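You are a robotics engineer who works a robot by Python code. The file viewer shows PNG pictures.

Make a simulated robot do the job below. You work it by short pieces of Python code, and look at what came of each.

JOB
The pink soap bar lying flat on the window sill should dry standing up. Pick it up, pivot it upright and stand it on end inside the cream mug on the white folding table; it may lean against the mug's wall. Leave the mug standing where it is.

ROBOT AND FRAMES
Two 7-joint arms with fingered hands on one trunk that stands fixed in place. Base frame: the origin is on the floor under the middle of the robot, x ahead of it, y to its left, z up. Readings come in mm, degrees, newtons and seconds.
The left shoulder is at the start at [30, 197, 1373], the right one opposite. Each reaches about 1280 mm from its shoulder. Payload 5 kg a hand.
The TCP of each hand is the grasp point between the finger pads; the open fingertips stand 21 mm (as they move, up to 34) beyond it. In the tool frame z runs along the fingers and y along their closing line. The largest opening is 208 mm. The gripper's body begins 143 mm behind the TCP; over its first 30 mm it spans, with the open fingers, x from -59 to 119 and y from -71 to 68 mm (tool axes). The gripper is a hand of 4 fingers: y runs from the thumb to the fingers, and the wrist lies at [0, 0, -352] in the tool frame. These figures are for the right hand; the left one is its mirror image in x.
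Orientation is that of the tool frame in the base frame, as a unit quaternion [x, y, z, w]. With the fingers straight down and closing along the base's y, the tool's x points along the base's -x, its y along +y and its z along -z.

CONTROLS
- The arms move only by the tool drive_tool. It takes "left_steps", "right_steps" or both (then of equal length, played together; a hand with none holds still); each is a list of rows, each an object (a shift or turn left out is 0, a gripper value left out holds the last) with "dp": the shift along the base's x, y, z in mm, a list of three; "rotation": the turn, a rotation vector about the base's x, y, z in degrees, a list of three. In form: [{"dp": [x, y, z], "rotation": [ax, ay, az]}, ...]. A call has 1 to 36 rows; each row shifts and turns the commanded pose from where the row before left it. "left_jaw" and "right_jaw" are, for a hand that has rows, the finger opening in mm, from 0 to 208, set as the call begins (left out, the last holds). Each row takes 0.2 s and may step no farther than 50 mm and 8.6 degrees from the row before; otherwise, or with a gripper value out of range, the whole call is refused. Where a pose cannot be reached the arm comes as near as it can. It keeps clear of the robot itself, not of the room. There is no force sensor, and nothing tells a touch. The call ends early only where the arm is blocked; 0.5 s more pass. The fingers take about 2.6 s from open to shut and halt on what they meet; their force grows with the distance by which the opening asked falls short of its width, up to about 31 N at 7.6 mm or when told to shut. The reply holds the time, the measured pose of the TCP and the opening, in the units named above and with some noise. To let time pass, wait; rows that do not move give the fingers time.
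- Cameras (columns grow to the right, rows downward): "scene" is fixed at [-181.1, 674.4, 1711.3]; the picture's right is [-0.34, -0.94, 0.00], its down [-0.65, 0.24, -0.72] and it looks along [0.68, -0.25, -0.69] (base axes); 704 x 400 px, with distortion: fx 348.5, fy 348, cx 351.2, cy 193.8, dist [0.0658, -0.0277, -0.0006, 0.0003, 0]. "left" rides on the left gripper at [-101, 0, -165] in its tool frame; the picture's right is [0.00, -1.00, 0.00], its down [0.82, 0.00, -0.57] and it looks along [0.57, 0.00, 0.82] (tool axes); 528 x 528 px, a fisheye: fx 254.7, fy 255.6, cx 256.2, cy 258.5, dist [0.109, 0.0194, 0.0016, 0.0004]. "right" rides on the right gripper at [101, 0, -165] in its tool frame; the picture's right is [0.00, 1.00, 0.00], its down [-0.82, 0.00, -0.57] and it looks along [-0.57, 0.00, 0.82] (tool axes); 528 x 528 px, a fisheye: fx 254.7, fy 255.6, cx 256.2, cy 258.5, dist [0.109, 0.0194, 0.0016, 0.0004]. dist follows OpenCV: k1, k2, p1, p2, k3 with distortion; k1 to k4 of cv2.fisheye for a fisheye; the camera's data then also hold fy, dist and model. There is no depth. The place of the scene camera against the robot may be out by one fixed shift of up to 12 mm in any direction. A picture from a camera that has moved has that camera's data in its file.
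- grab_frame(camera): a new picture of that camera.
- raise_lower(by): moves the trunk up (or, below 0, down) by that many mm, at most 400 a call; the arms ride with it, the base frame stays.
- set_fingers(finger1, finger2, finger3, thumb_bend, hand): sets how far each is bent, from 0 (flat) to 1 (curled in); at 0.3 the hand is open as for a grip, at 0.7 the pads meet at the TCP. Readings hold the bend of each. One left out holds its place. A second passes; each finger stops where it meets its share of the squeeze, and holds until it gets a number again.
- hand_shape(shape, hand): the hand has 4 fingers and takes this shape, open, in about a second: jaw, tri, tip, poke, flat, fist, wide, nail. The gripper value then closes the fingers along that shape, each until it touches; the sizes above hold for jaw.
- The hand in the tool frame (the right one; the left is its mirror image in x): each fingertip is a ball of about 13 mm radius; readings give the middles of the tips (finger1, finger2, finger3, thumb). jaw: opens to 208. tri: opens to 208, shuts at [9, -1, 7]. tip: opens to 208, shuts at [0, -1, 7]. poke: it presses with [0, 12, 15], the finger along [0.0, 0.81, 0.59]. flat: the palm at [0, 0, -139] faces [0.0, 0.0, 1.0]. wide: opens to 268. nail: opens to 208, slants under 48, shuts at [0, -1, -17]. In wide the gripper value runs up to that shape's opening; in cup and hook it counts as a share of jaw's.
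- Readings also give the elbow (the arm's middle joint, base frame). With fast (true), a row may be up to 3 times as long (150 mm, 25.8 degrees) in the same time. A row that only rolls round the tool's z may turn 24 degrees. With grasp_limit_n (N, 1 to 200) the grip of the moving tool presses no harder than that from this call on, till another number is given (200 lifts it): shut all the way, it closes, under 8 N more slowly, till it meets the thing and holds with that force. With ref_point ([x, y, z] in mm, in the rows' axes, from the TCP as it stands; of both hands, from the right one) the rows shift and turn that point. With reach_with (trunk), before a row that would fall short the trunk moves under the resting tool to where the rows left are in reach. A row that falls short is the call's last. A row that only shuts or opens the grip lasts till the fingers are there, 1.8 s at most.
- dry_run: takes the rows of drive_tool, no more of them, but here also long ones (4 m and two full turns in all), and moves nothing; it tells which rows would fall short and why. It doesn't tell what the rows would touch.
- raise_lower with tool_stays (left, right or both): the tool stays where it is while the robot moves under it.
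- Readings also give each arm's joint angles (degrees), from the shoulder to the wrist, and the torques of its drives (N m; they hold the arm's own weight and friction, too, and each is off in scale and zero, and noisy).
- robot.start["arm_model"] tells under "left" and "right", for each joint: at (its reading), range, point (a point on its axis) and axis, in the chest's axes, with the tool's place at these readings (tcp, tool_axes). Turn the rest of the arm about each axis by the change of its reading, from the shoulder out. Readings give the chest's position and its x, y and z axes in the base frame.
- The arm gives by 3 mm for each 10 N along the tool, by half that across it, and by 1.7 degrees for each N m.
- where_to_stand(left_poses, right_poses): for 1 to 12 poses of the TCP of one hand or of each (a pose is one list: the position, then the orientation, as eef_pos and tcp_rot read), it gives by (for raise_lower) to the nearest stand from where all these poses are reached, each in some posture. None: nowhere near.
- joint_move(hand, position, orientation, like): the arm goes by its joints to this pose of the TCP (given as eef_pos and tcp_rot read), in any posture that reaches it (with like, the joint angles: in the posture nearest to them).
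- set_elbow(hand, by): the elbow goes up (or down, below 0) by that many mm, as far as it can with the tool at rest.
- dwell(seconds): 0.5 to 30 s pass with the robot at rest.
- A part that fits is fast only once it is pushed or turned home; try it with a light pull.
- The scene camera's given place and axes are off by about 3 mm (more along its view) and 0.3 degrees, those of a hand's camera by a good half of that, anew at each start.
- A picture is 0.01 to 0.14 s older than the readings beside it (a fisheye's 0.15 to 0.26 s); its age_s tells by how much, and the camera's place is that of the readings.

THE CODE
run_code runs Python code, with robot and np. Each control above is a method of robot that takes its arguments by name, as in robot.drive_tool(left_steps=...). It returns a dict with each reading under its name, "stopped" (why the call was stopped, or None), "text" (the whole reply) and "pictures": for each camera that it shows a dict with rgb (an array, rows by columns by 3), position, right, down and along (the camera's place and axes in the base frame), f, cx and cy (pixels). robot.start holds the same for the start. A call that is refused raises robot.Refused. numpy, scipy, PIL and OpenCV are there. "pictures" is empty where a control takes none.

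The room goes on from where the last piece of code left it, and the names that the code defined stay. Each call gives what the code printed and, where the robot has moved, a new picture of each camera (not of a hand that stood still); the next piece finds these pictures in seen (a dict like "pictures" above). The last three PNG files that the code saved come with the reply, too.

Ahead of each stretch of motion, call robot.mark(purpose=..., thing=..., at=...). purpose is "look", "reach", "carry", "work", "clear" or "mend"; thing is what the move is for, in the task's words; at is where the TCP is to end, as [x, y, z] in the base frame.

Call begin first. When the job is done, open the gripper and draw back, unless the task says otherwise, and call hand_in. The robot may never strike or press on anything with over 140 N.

Request:
begin()

```text
The code runs in /workdir/runs/start0.
t: 0.0
left_eef_pos: [591.7, 662.2, 1251.4]
left_tcp_rot: [0.0, 1.0, -0.001, 0.0]
left_grip_width: 207.8
left_shape: jaw
left_bend: [0.3, 0.3, 0.3, 0.3]
left_fingertips: [[-37.0, 116.7, 7.8], [-0.1, 116.7, 7.8], [36.0, 117.9, 7.3], [0.2, -119.8, 6.4]]
left_joint angles: [18.1, 22.6, -20.2, 80.3, -9.2, 66.4, 56.8]
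left_joint torques: [-14.09, -41.57, 3.21, -17.21, 0.21, -0.19, 0.33]
left_elbow: [231.6, 420.4, 1748.0]
right_eef_pos: [688.2, 138.6, 1261.3]
right_tcp_rot: [0.0, 1.0, -0.001, -0.001]
right_grip_width: 207.8
right_shape: jaw
right_bend: [0.3, 0.3, 0.3, 0.3]
right_fingertips: [[37.5, 116.3, 8.8], [0.0, 116.4, 9.7], [-37.3, 116.4, 8.9], [-0.4, -119.3, 6.2]]
right_joint angles: [-40.0, 45.1, -14.5, 77.3, -7.8, 68.4, -57.7]
right_joint torques: [-13.51, -45.91, 1.29, -18.0, 0.29, -0.26, -1.14]
right_elbow: [315.8, -89.8, 1737.8]
trunk travel left (down, up): [-225.0, 265.0]
chest position: [5.8, 3.5, 1371.5]
chest axes: [[1.0, 0.0, -0.0038], [0.0, 1.0, -0.0027], [0.0038, 0.0027, 1.0]]
at 0 s; pictures: scene, right, left
```

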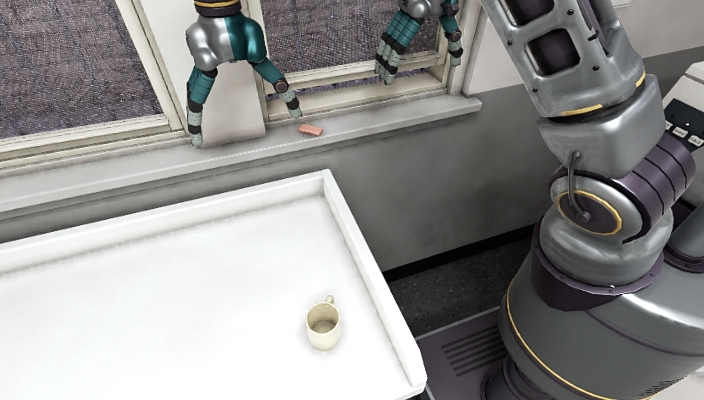

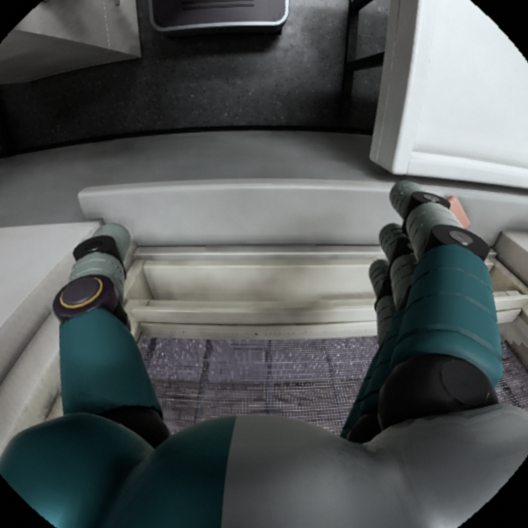

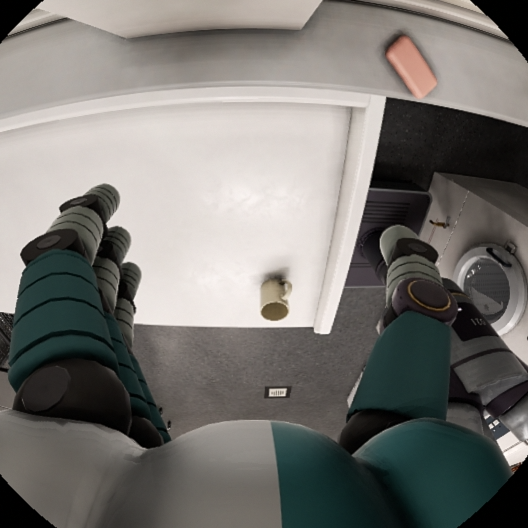

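```python
import cv2, json
from PIL import Image
from scipy.spatial.transform import Rotation as Rot
S=robot.start
print(S.keys())
for k,p in S['pictures'].items():
    print(k,{a:(b if a!='rgb' else b.shape) for a,b in p.items()})
print(json.dumps(S['arm_model'],default=lambda o:np.array(o).tolist()))
def crop(p,x0,y0,x1,y1,s,name):
    im=Image.fromarray(np.asarray(p['rgb']).astype(np.uint8)).crop((x0,y0,x1,y1)).resize(((x1-x0)*s,(y1-y0)*s),Image.BICUBIC); im.save(name)
P0=S['pictures']
crop(P0['scene'],280,105,350,155,14,'a.png')
crop(P0['scene'],290,285,360,360,12,'b.png')
crop(P0['left'],370,20,460,110,10,'c.png')
```

```text
dict_keys(['stopped', 'text', 't', 'left_eef_pos', 'left_tcp_rot', 'left_grip_width', 'left_shape', 'left_bend', 'left_fingertips', 'left_joint angles', 'left_joint torques', 'left_elbow', 'right_eef_pos', 'right_tcp_rot', 'right_grip_width', 'right_shape', 'right_bend', 'right_fingertips', 'right_joint angles', 'right_joint torques', 'right_elbow', 'trunk travel left (down, up)', 'chest position', 'chest axes', 'pictures', 'arm_model'])
scene {'position': array([-181.1,  674.4, 1711.3]), 'right': array([-0.3428, -0.9394,  0.    ]), 'down': array([-0.6485,  0.2367, -0.7235]), 'along': array([ 0.6797, -0.248 , -0.6903]), 'f': 348.5, 'cx': 351.2, 'cy': 193.8, 'fy': 348.0, 'dist': array([ 0.0658, -0.0277, -0.0006,  0.0003,  0.    ]), 'model': 'radial', 'age_s': 0.118, 'rgb': (400, 704, 3)}
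right {'position': array([ 588. ,  139.5, 1426.5]), 'right': array([ 4.8e-03,  1.0e+00, -5.0e-04]), 'down': array([ 0.8211, -0.0037,  0.5708]), 'along': array([ 0.5708, -0.0032, -0.8211]), 'f': 254.7, 'cx': 256.2, 'cy': 258.5, 'fy': 255.6, 'dist': array([0.109 , 0.0194, 0.0016, 0.0004]), 'model': 'fisheye', 'age_s': 0.251, 'rgb': (528, 528, 3)}
left {'position': array([ 690.8,  663.6, 1413.8]), 'right': array([ 4.1e-03, -1.0e+00, -7.0e-04]), 'down': array([-0.82  , -0.0038,  0.5725]), 'along': array([-0.5725, -0.0018, -0.82  ]), 'f': 254.7, 'cx': 256.2, 'cy': 258.5, 'fy': 255.6, 'dist': array([0.109 , 0.0194, 0.0016, 0.0004]), 'model': 'fisheye', 'age_s': 0.24, 'rgb': (528, 528, 3)}
{"left": {"at": [18.06, 22.61, -20.21, 80.31, -9.21, 66.42, 56.76], "range": [[-129.0, 129.0], [-84.0, 118.0], [-147.0, 147.0], [2.0, 147.0], [-164.0, 164.0], [-115.0, 115.0], [-172.0, 172.0]], "point": [[25.4, 132.6, -165.0], [24.8, 193.2, 2.3], [76.8, 254.4, 121.3], [229.1, 416.0, 375.6], [348.0, 502.2, 359.2], [579.0, 653.6, 241.4], [579.5, 653.9, 171.4]], "axis": [[-0.0036, 0.3404, 0.9403], [-0.3089, 0.8939, -0.3248], [-0.3624, -0.4263, -0.8288], [-0.5937, 0.7911, -0.1473], [-0.7692, -0.5042, 0.3926], [-0.5482, 0.8364, -0.0001], [-0.0068, -0.0044, 1.0]], "slides": [false, false, false, false, false, false, false], "tcp": [581.4, 655.1, -110.8], "tool_axes": [[-1.0, 0.0, -0.0068], [0.0, 1.0, 0.0044], [0.0068, 0.0044, -1.0]]}, "right": {"at": [-40.03, 45.14, -14.53, 77.28, -7.8, 68.35, -57.72], "range": [[-129.0, 129.0], [-84.0, 118.0], [-147.0, 147.0], [2.0, 147.0], [-164.0, 164.0], [-115.0, 115.0], [-172.0, 172.0]], "point": [[25.4, -139.1, -165.8], [24.8, -200.6, 1.3], [102.2, -174.1, 119.2], [312.5, -92.2, 370.3], [440.1, -18.6, 359.1], [676.8, 131.0, 250.5], [677.3, 131.3, 180.5]], "axis":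 [[0.0036, 0.3454, -0.9385], [-0.6442, 0.7185, 0.2621], [0.5396, 0.1842, 0.8215], [-0.4876, 0.8638, 0.1266], [0.7883, 0.498, -0.3614], [-0.534, 0.8455, 0.0001], [0.0067, 0.0044, -1.0]], "slides": [false, false, false, false, false, false, false], "tcp": [679.2, 132.5, -101.6], "tool_axes": [[-1.0, 0.0, -0.0067], [0.0, 1.0, 0.0043], [0.0067, 0.0044, -1.0]]}}
at 0 s; pictures: a.png, b.png, c.png
```

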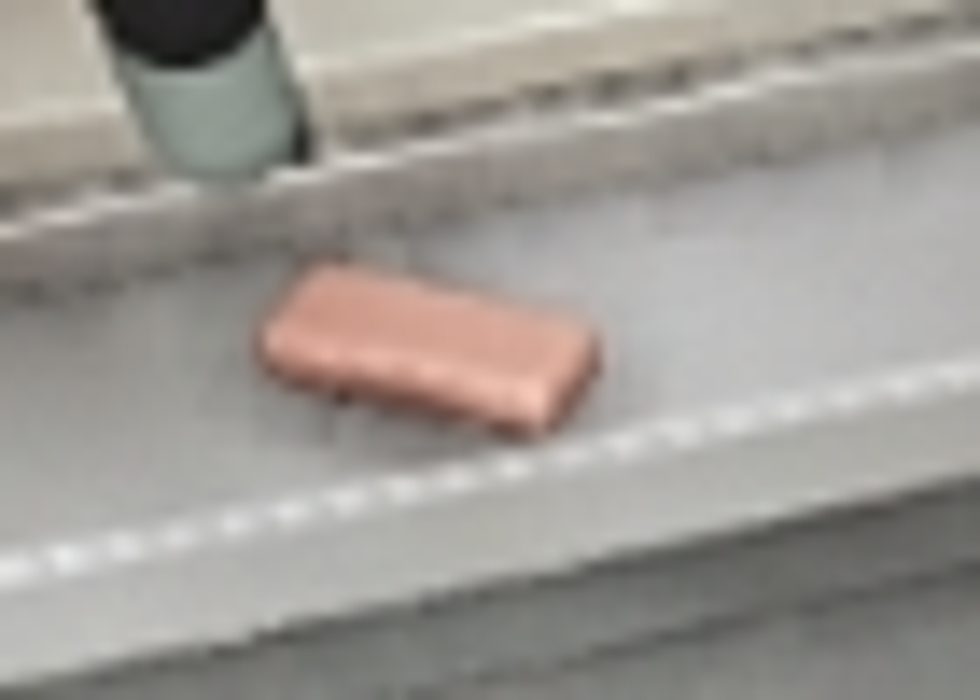

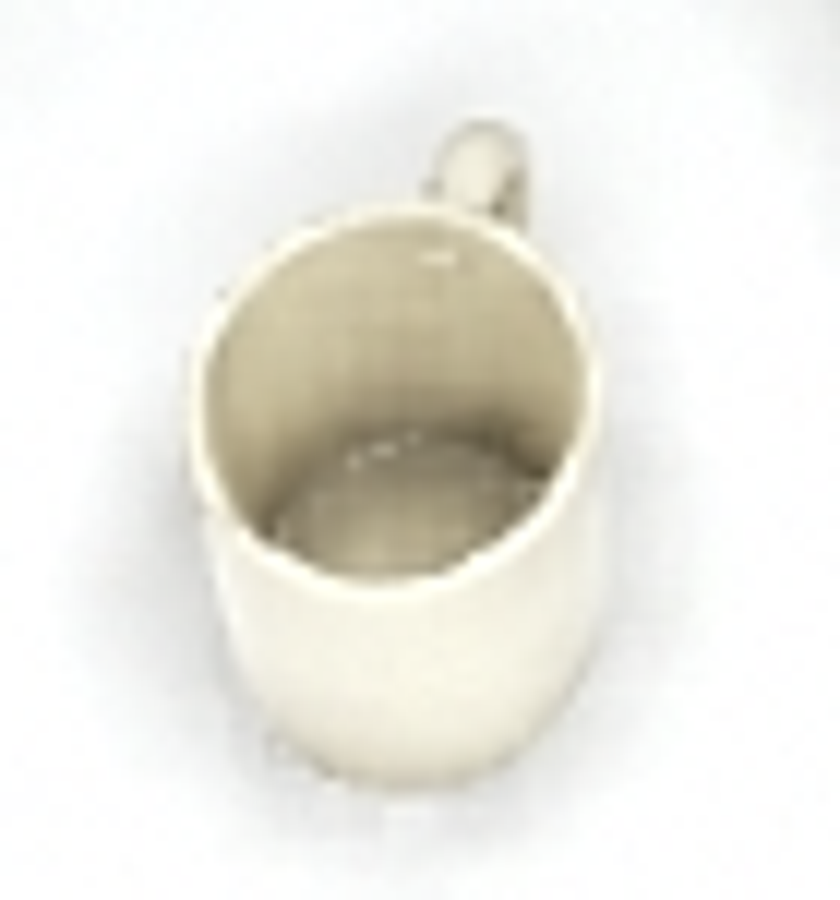

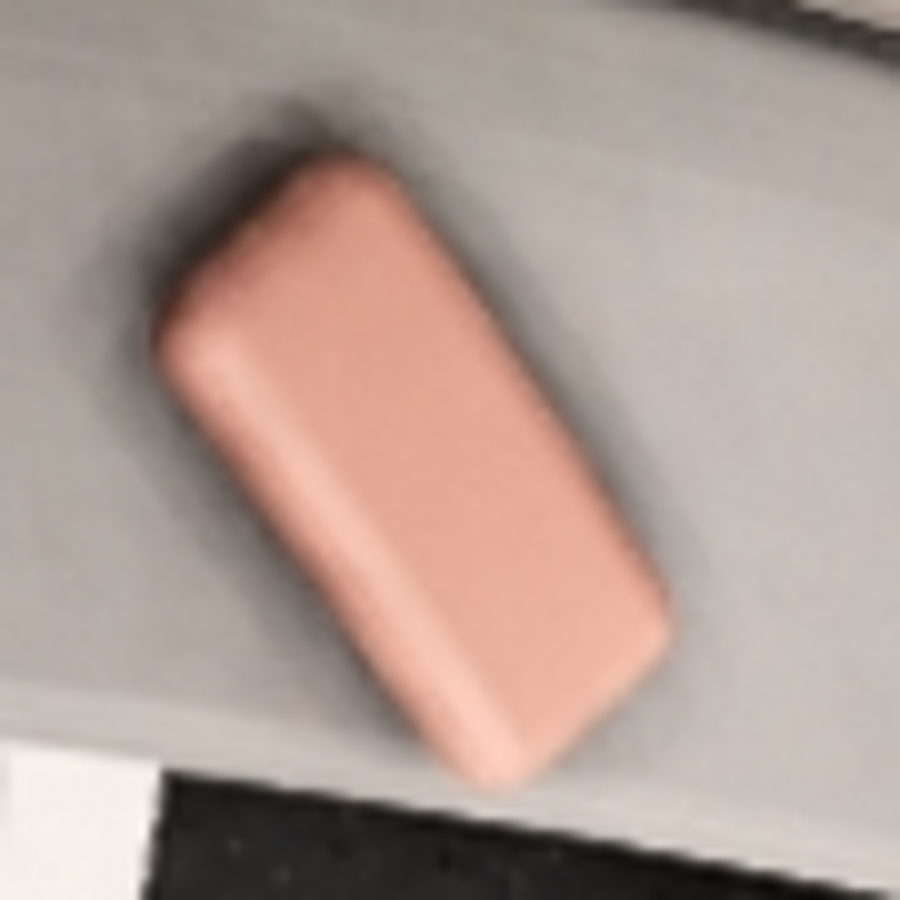

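```python
def ray(p,u,v):
    K=np.array([[p['f'],0,p['cx']],[0,p['fy'],p['cy']],[0,0,1.]])
    if p['model']=='fisheye':
        x=(u-p['cx'])/p['f']; y=(v-p['cy'])/p['fy']; rd=np.hypot(x,y); k=p['dist']; t=rd
        for _ in range(30):
            t=t-(t*(1+k[0]*t**2+k[1]*t**4+k[2]*t**6+k[3]*t**8)-rd)/(1+3*k[0]*t**2+5*k[1]*t**4+7*k[2]*t**6+9*k[3]*t**8)
        d=np.array([np.sin(t)*x/rd,np.sin(t)*y/rd,np.cos(t)])
    else:
        q=cv2.undistortPoints(np.array([[[u,v]]],float),K,np.array(p['dist'],float))[0,0]; d=np.array([q[0],q[1],1.])
    w=d[0]*p['right']+d[1]*p['down']+d[2]*p['along']; return np.array(p['position'],float),w/np.linalg.norm(w)
def proj(p,X):
    X=np.atleast_2d(X)-p['position']; x=X@p['right']; y=X@p['down']; z=X@p['along']; k=p['dist']
    if p['model']=='fisheye':
        r=np.hypot(x,y)+1e-9; t=np.arctan2(r,z); td=t*(1+k[0]*t**2+k[1]*t**4+k[2]*t**6+k[3]*t**8); a=td*x/r; b=td*y/r
    else:
        x=x/z;y=y/z;r2=x*x+y*y;c=1+k[0]*r2+k[1]*r2**2+k[4]*r2**3
        a=x*c+2*k[2]*x*y+k[3]*(r2+2*x*x); b=y*c+k[2]*(r2+2*y*y)+2*k[3]*x*y
    return np.stack([p['f']*a+p['cx'],p['fy']*b+p['cy']],1)
def tri(*rs):
    A=np.zeros((3,3));b=np.zeros(3)
    for o,d in rs:
        M=np.eye(3)-np.outer(d,d);A+=M;b+=M@o
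    X=np.linalg.solve(A,b); return X,[round(float(np.linalg.norm(np.cross(X-o,d))),1) for o,d in rs]
def onz(p,u,v,z):
    o,d=ray(p,u,v); return o+d*(z-o[2])/d[2]
np.set_printoptions(precision=1,suppress=True,linewidth=160)
def avg(cam,n=8):
    ps=[robot.grab_frame(camera=cam)['pictures'][cam] for _ in range(n)]
    q=dict(ps[0]); q['rgb']=np.mean([p['rgb'].astype(float) for p in ps],0).round().astype(np.uint8)
    for k in ['position','right','down','along']: q[k]=np.mean([p[k] for p in ps],0)
    return q
A0={c:avg(c) for c in ['scene','left','right']}
for c in A0: print(c,A0[c]['position'],A0[c]['along']*100,A0[c]['right']*100)
print('soap',tri(ray(A0['scene'],310.3,129.2),ray(A0['left'],411.5,66)))
print('mug rim',tri(ray(A0['scene'],322.6,317.6),ray(A0['left'],274.5,310)))
crop(A0['left'],245,260,305,330,14,'a.png')
crop(A0['right'],420,170,500,250,12,'b.png')
crop(A0['scene'],150,0,500,200,4,'c.png')
```

```text
scene [-181.1  674.4 1711.3] [ 68.  -24.8 -69. ] [-34.3 -93.9   0. ]
left [ 690.8  663.6 1413.8] [-57.2  -0.2 -82. ] [   0.4 -100.    -0.1]
right [ 588.   139.5 1426.5] [ 57.1  -0.3 -82.1] [  0.5 100.   -0.1]
soap (array([ 739.9,  479.7, 1097.5]), [5.8, 5.8])
mug rim (array([203.6, 608.9, 950.5]), [5.2, 5.2])
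at 0 s; pictures: a.png, b.png, c.png
```

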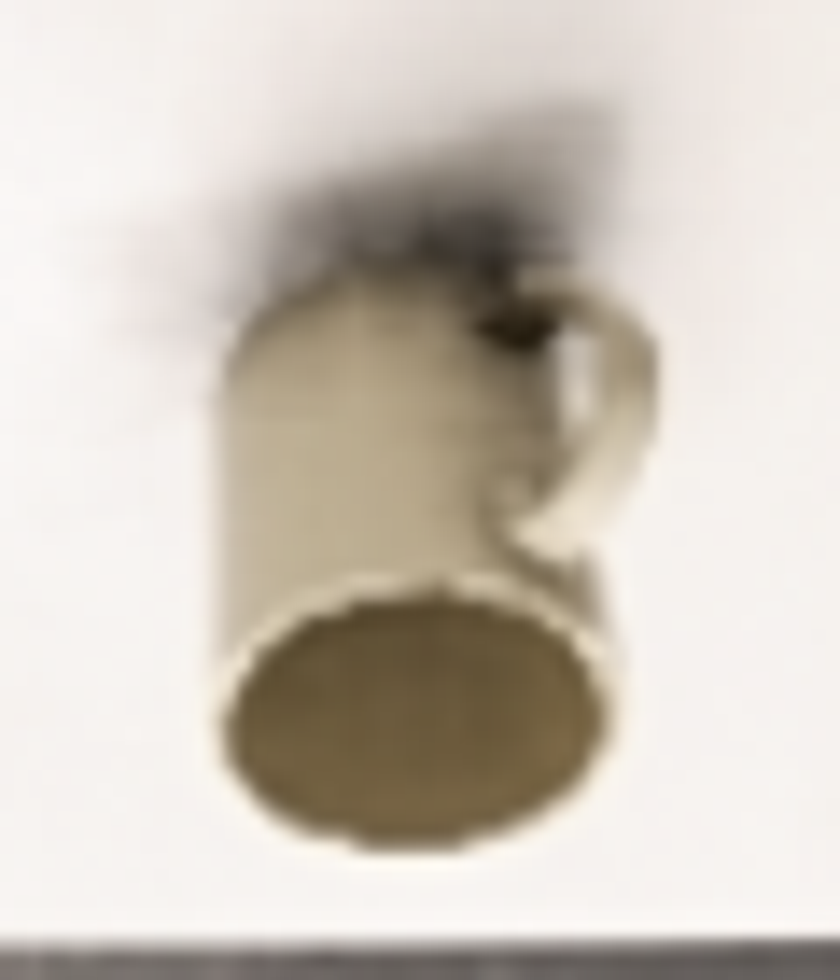

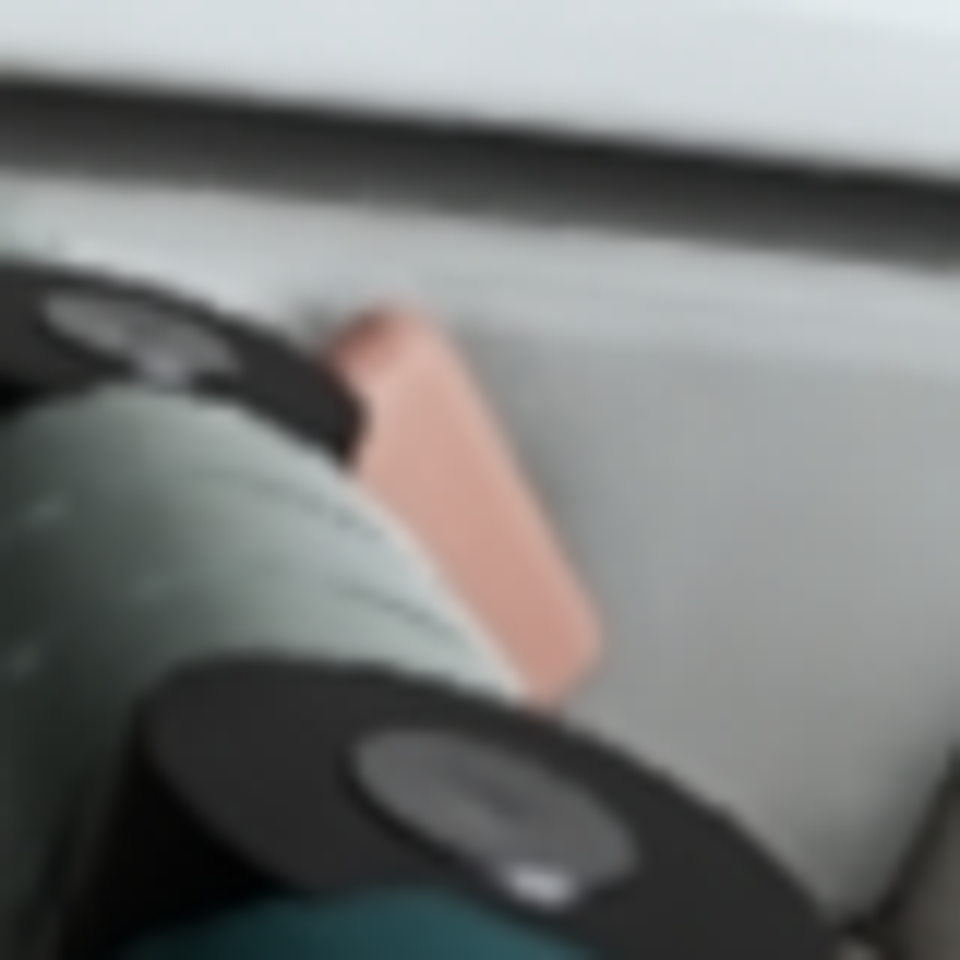

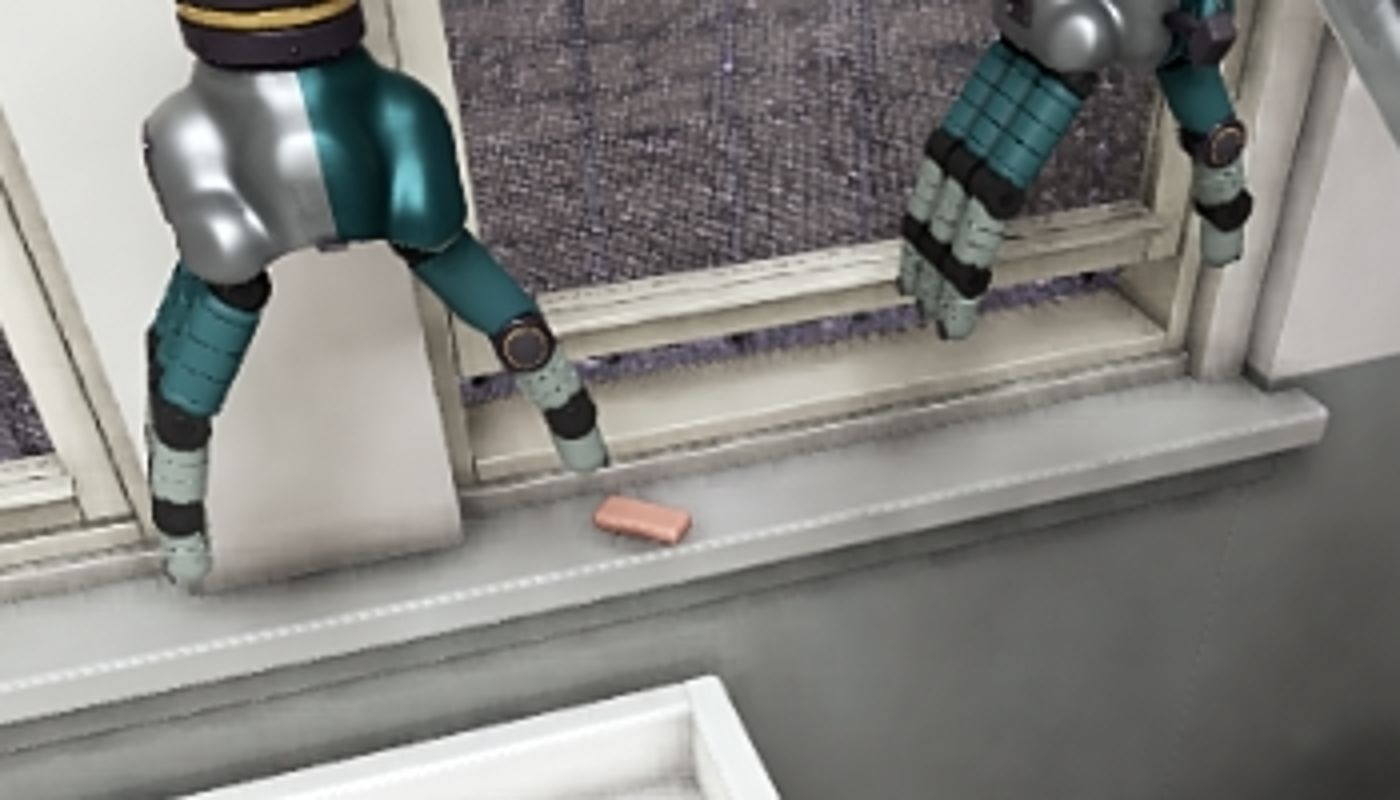

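```python
crop(A0['left'],0,0,528,528,3,'a.png')
crop(A0['right'],0,0,528,528,3,'b.png')
crop(A0['scene'],0,0,704,400,2,'c.png')
def pose(r,h): return np.array(r[h+'_eef_pos'],float),Rot.from_quat(r[h+'_tcp_rot'])
for h in ['left','right']:
    p,R=pose(S,h); T=p+R.apply(np.array(S[h+'_fingertips'])); print(h,T,proj(A0['scene'],T),proj(A0[h],T))
```

```text
left [[ 628.7  778.9 1243.4]
 [ 591.8  778.9 1243.4]
 [ 555.7  780.1 1243.9]
 [ 591.5  542.4 1245.2]] [[194.6 126.4]
 [195.3 134.6]
 [195.5 143.1]
 [295.1 116.2]] [[103.8 196.1]
 [116.4 238.1]
 [126.6 273. ]
 [402.3 240.8]]
right [[ 650.7  254.9 1252.3]
 [ 688.2  255.  1251.4]
 [ 725.5  255.  1252.1]
 [ 688.6   19.3 1255.3]] [[390.   84.8]
 [384.5  79.4]
 [379.4  73.7]
 [456.2  65.2]] [[406.5 195.5]
 [393.8 236.9]
 [382.6 272.6]
 [113.4 240.9]]
at 0 s; pictures: a.png, b.png, c.png
```

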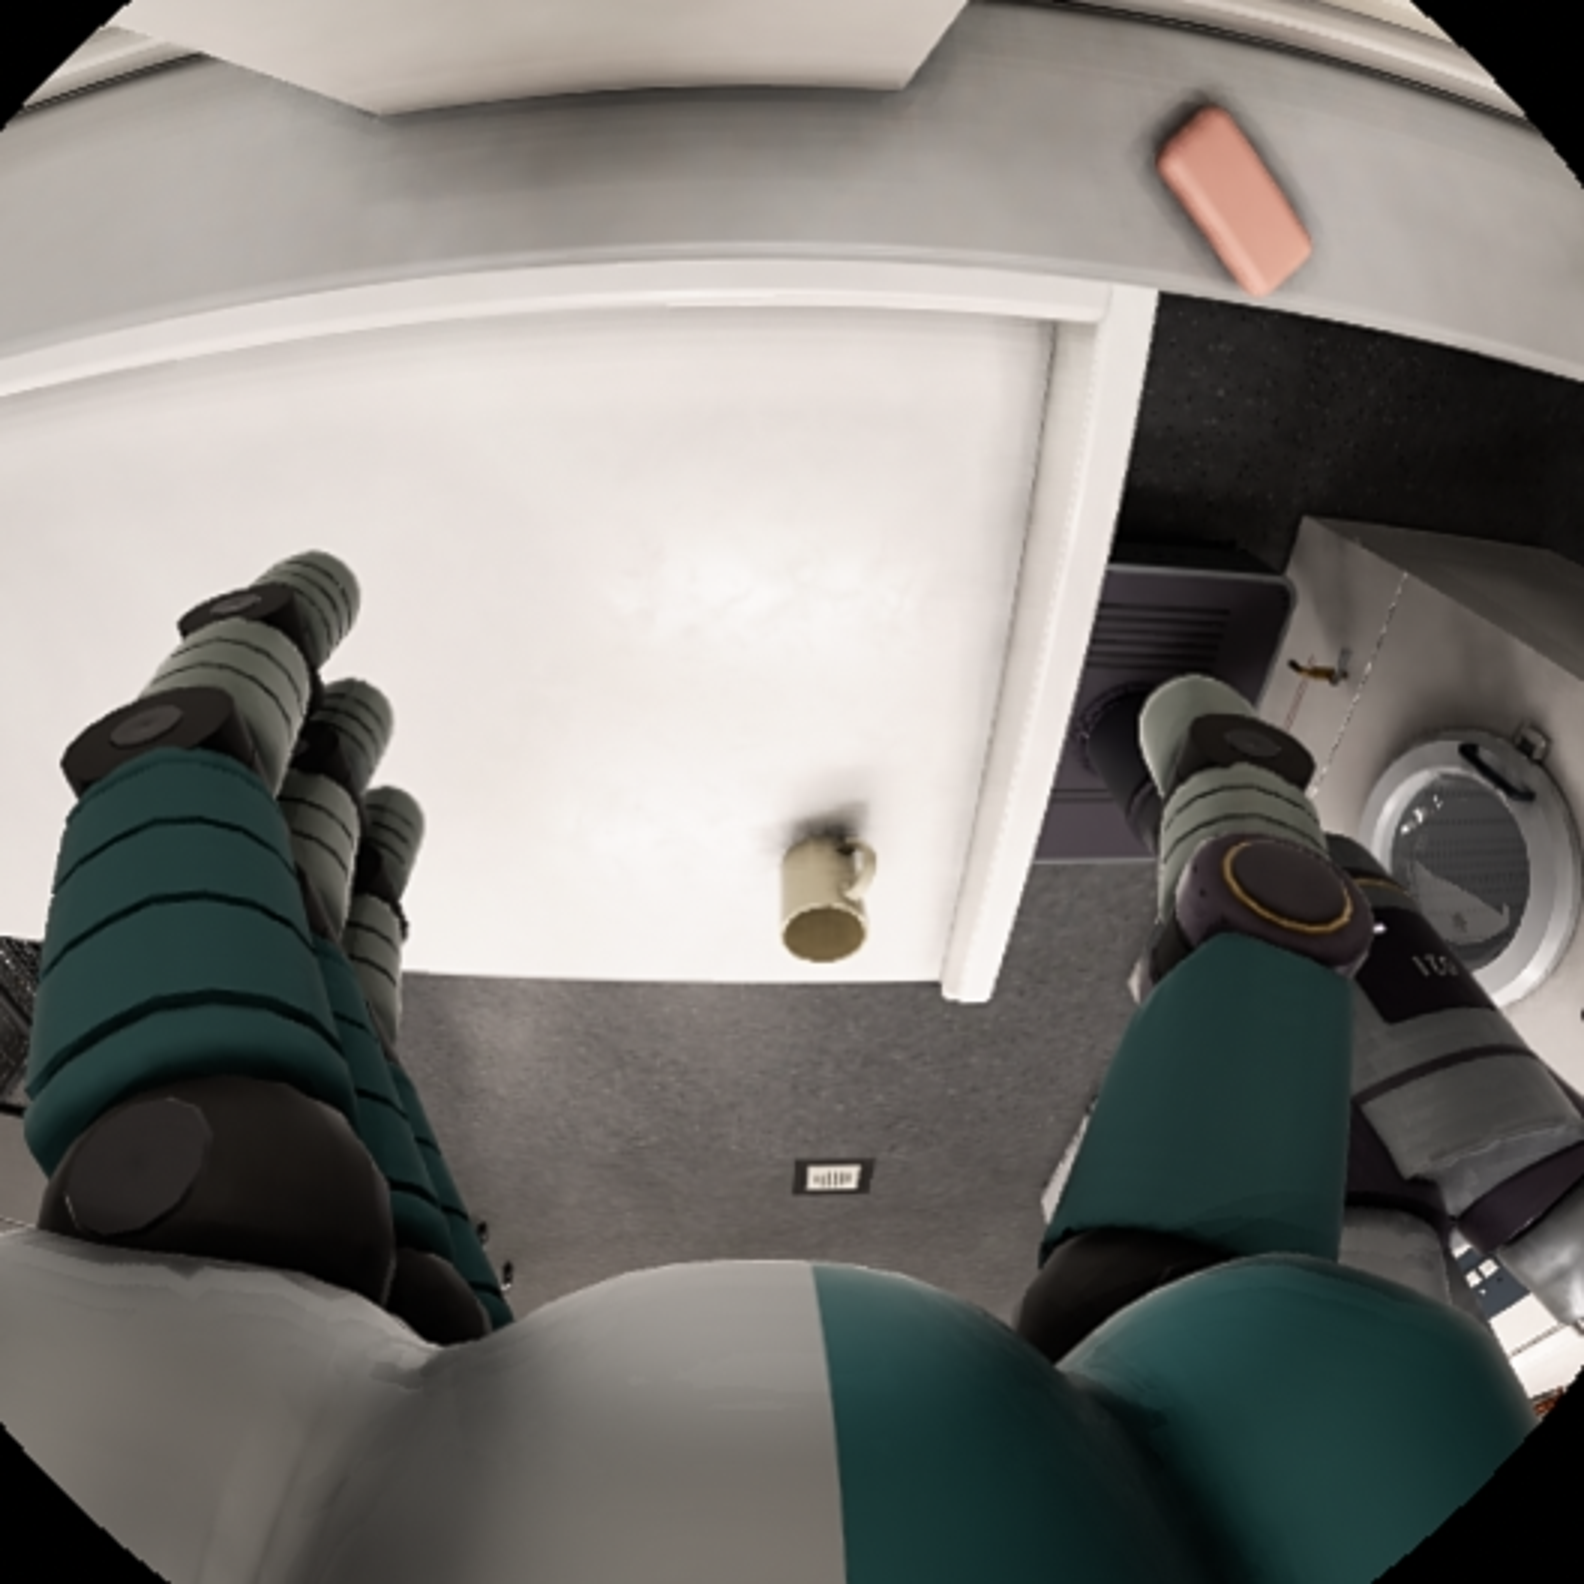

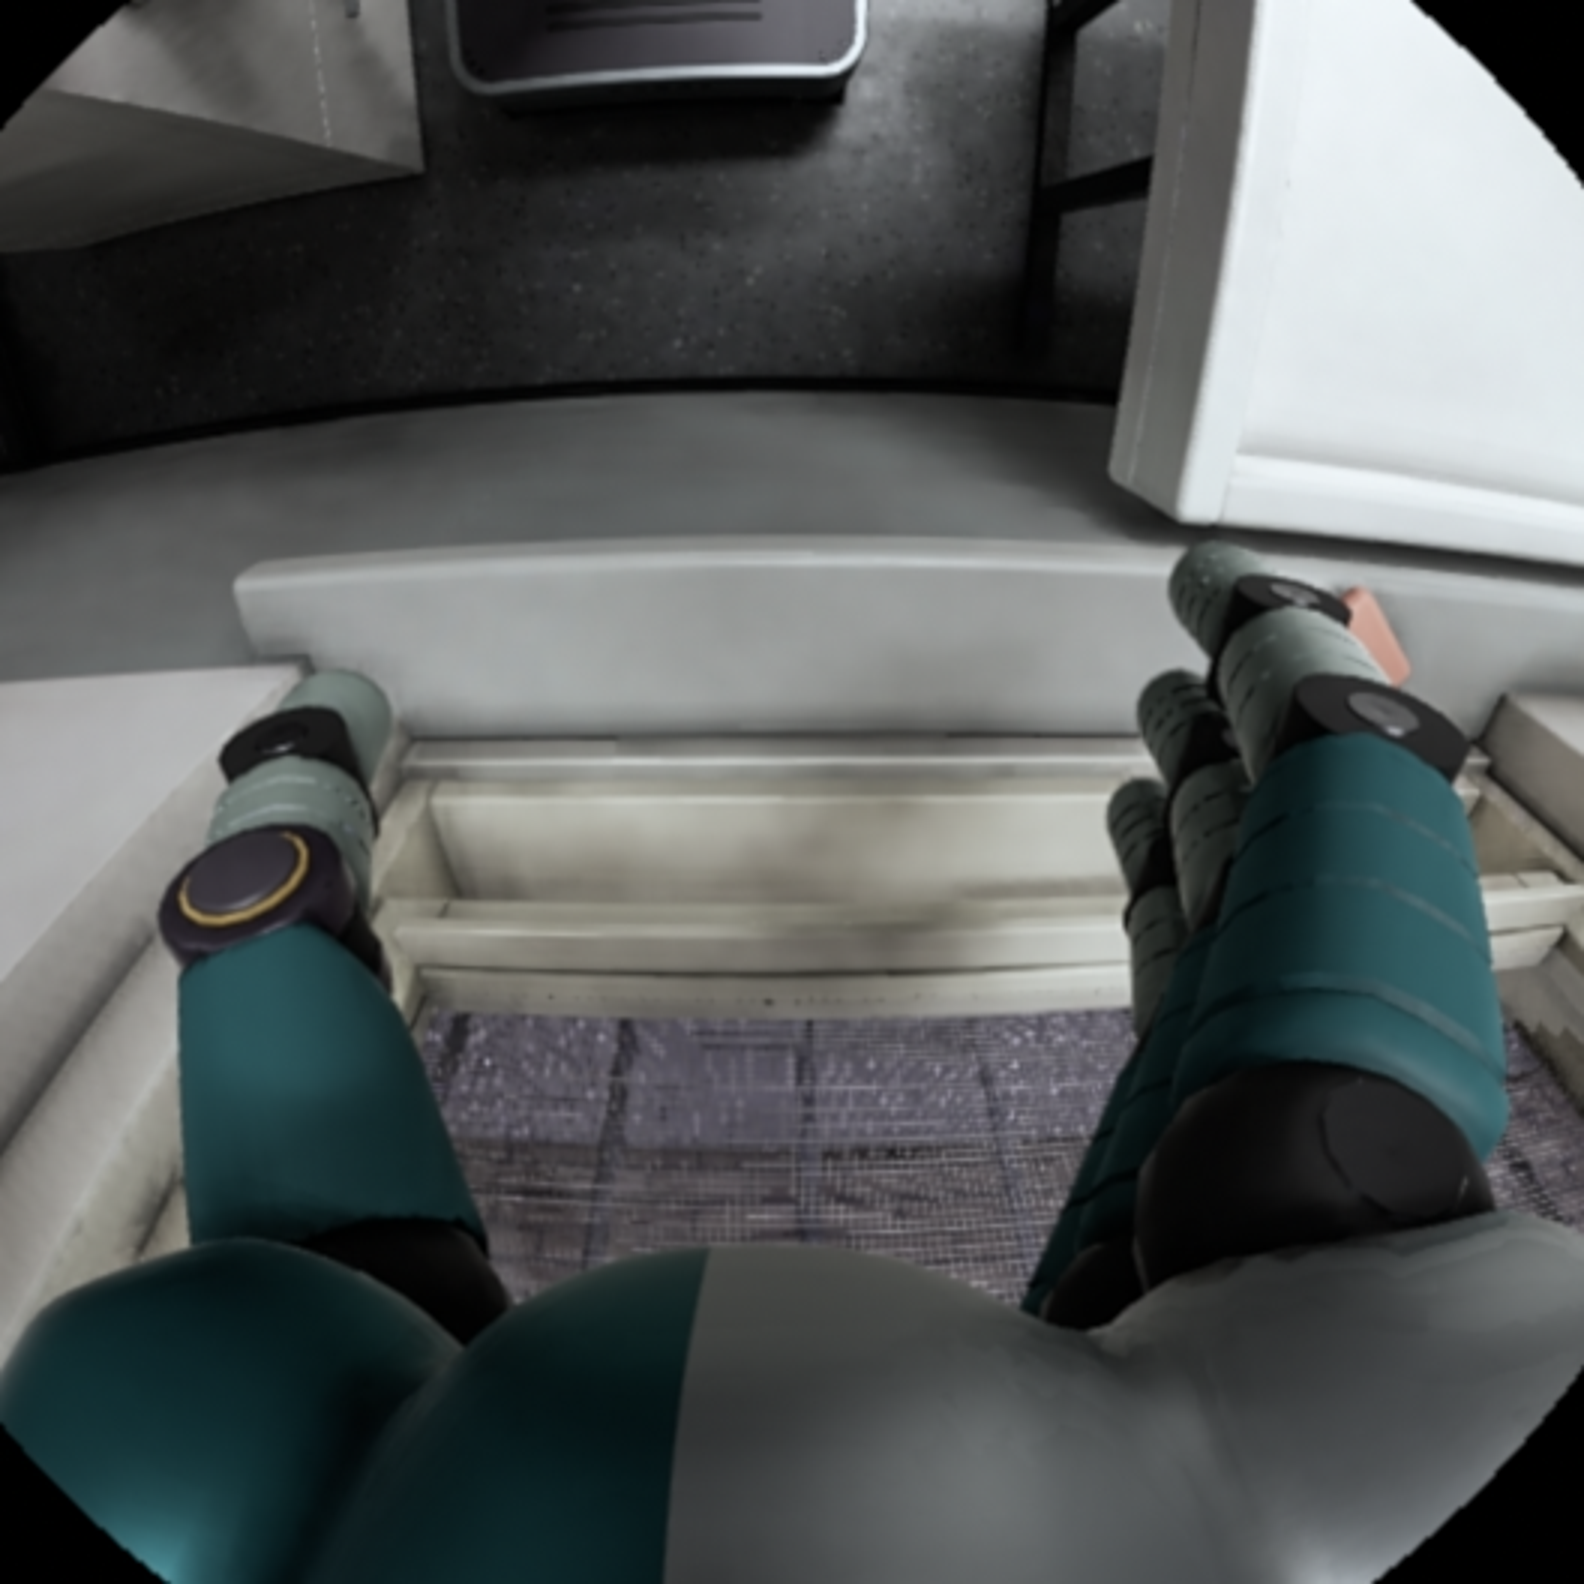

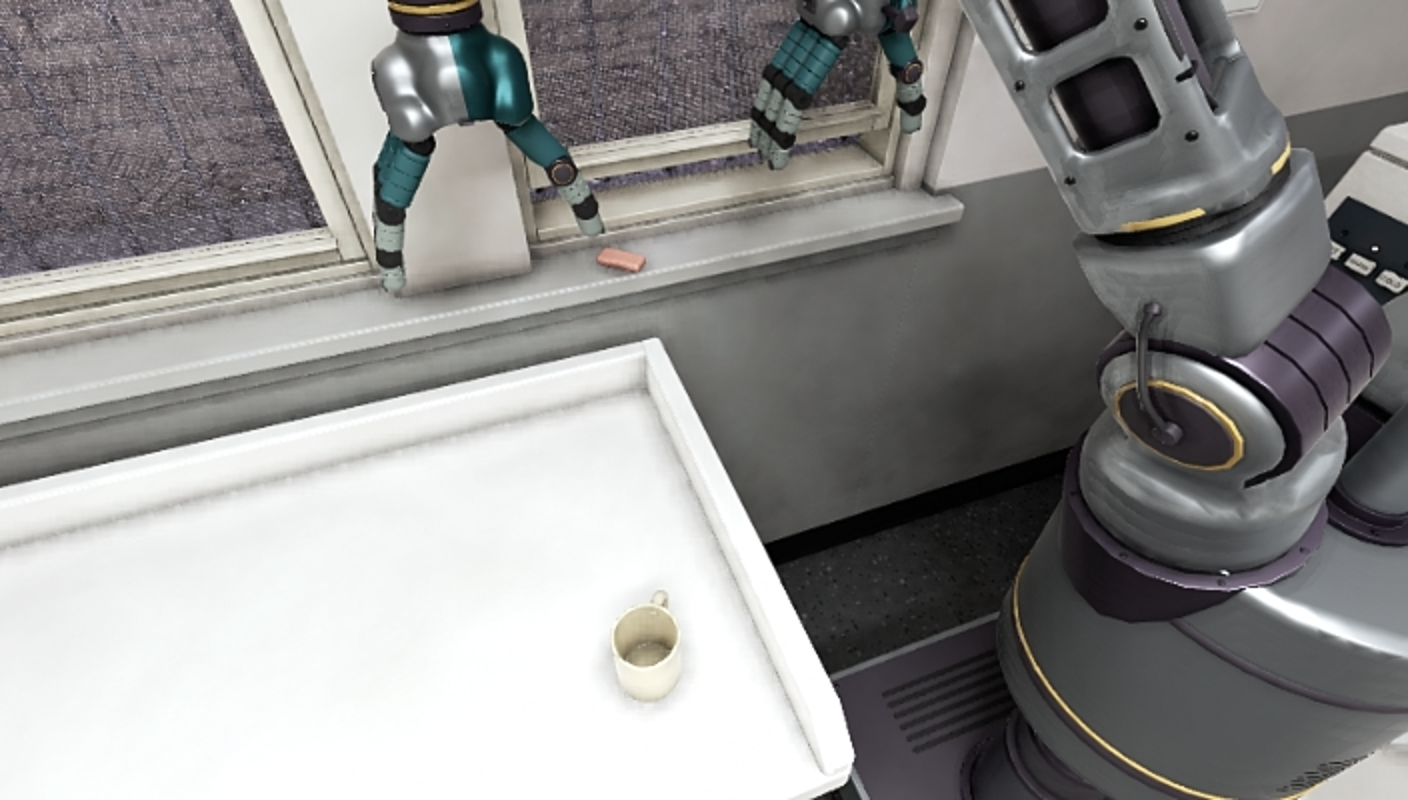

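```python
from PIL import ImageDraw
def tiles(items,name,half=12,s=16,cols=4):
    n=len(items); W=2*half*s
    im=Image.new('RGB',(cols*(W+4),((n+cols-1)//cols)*(W+4)),(0,0,255))
    for i,(p,u,v) in enumerate(items):
        x0=int(round(u))-half;y0=int(round(v))-half
        a=np.asarray(Image.fromarray(p['rgb']).crop((x0,y0,x0+2*half,y0+2*half))).astype(float)
        lo,hi=a.min(),a.max(); a=((a-lo)/(hi-lo+1e-6)*255).astype(np.uint8)
        t=Image.fromarray(a).resize((W,W),Image.BICUBIC); d=ImageDraw.Draw(t)
        cx=(u-x0+.5)*s; cy=(v-y0+.5)*s
        d.line([cx-8,cy,cx+8,cy],fill=(255,0,0)); d.line([cx,cy-8,cx,cy+8],fill=(255,0,0)); d.text((3,3),f'{i}: {u:.1f},{v:.1f}',fill=(255,0,255))
        im.paste(t,((i%cols)*(W+4),(i//cols)*(W+4)))
    im.save(name)
sc,L,Rr=A0['scene'],A0['left'],A0['right']
tiles([(sc,195.5,143.1),(sc,295.1,116.2),(sc,390,84.8),(sc,456.2,65.2),
       (sc,264.5,135.5),(L,300.5,29.5),(Rr,501,231.5),(L,127,38),
       (sc,329,169),(Rr,393,173.5),(sc,480.5,102),(Rr,78,193)],'a.png')
tiles([(L,103.8,196.1),(L,116.4,238.1),(L,126.6,273),(L,402.3,240.8),(Rr,406.5,195.5),(Rr,393.8,236.9),(Rr,382.6,272.6),(Rr,113.4,240.9)],'b.png',half=24,s=8)
tiles([(sc,420,372),(L,322,330),(sc,323,195),(Rr,412,151),(L,351,107)],'c.png',half=24,s=8)
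```

```text
at 0 s; pictures: a.png, b.png, c.png
```

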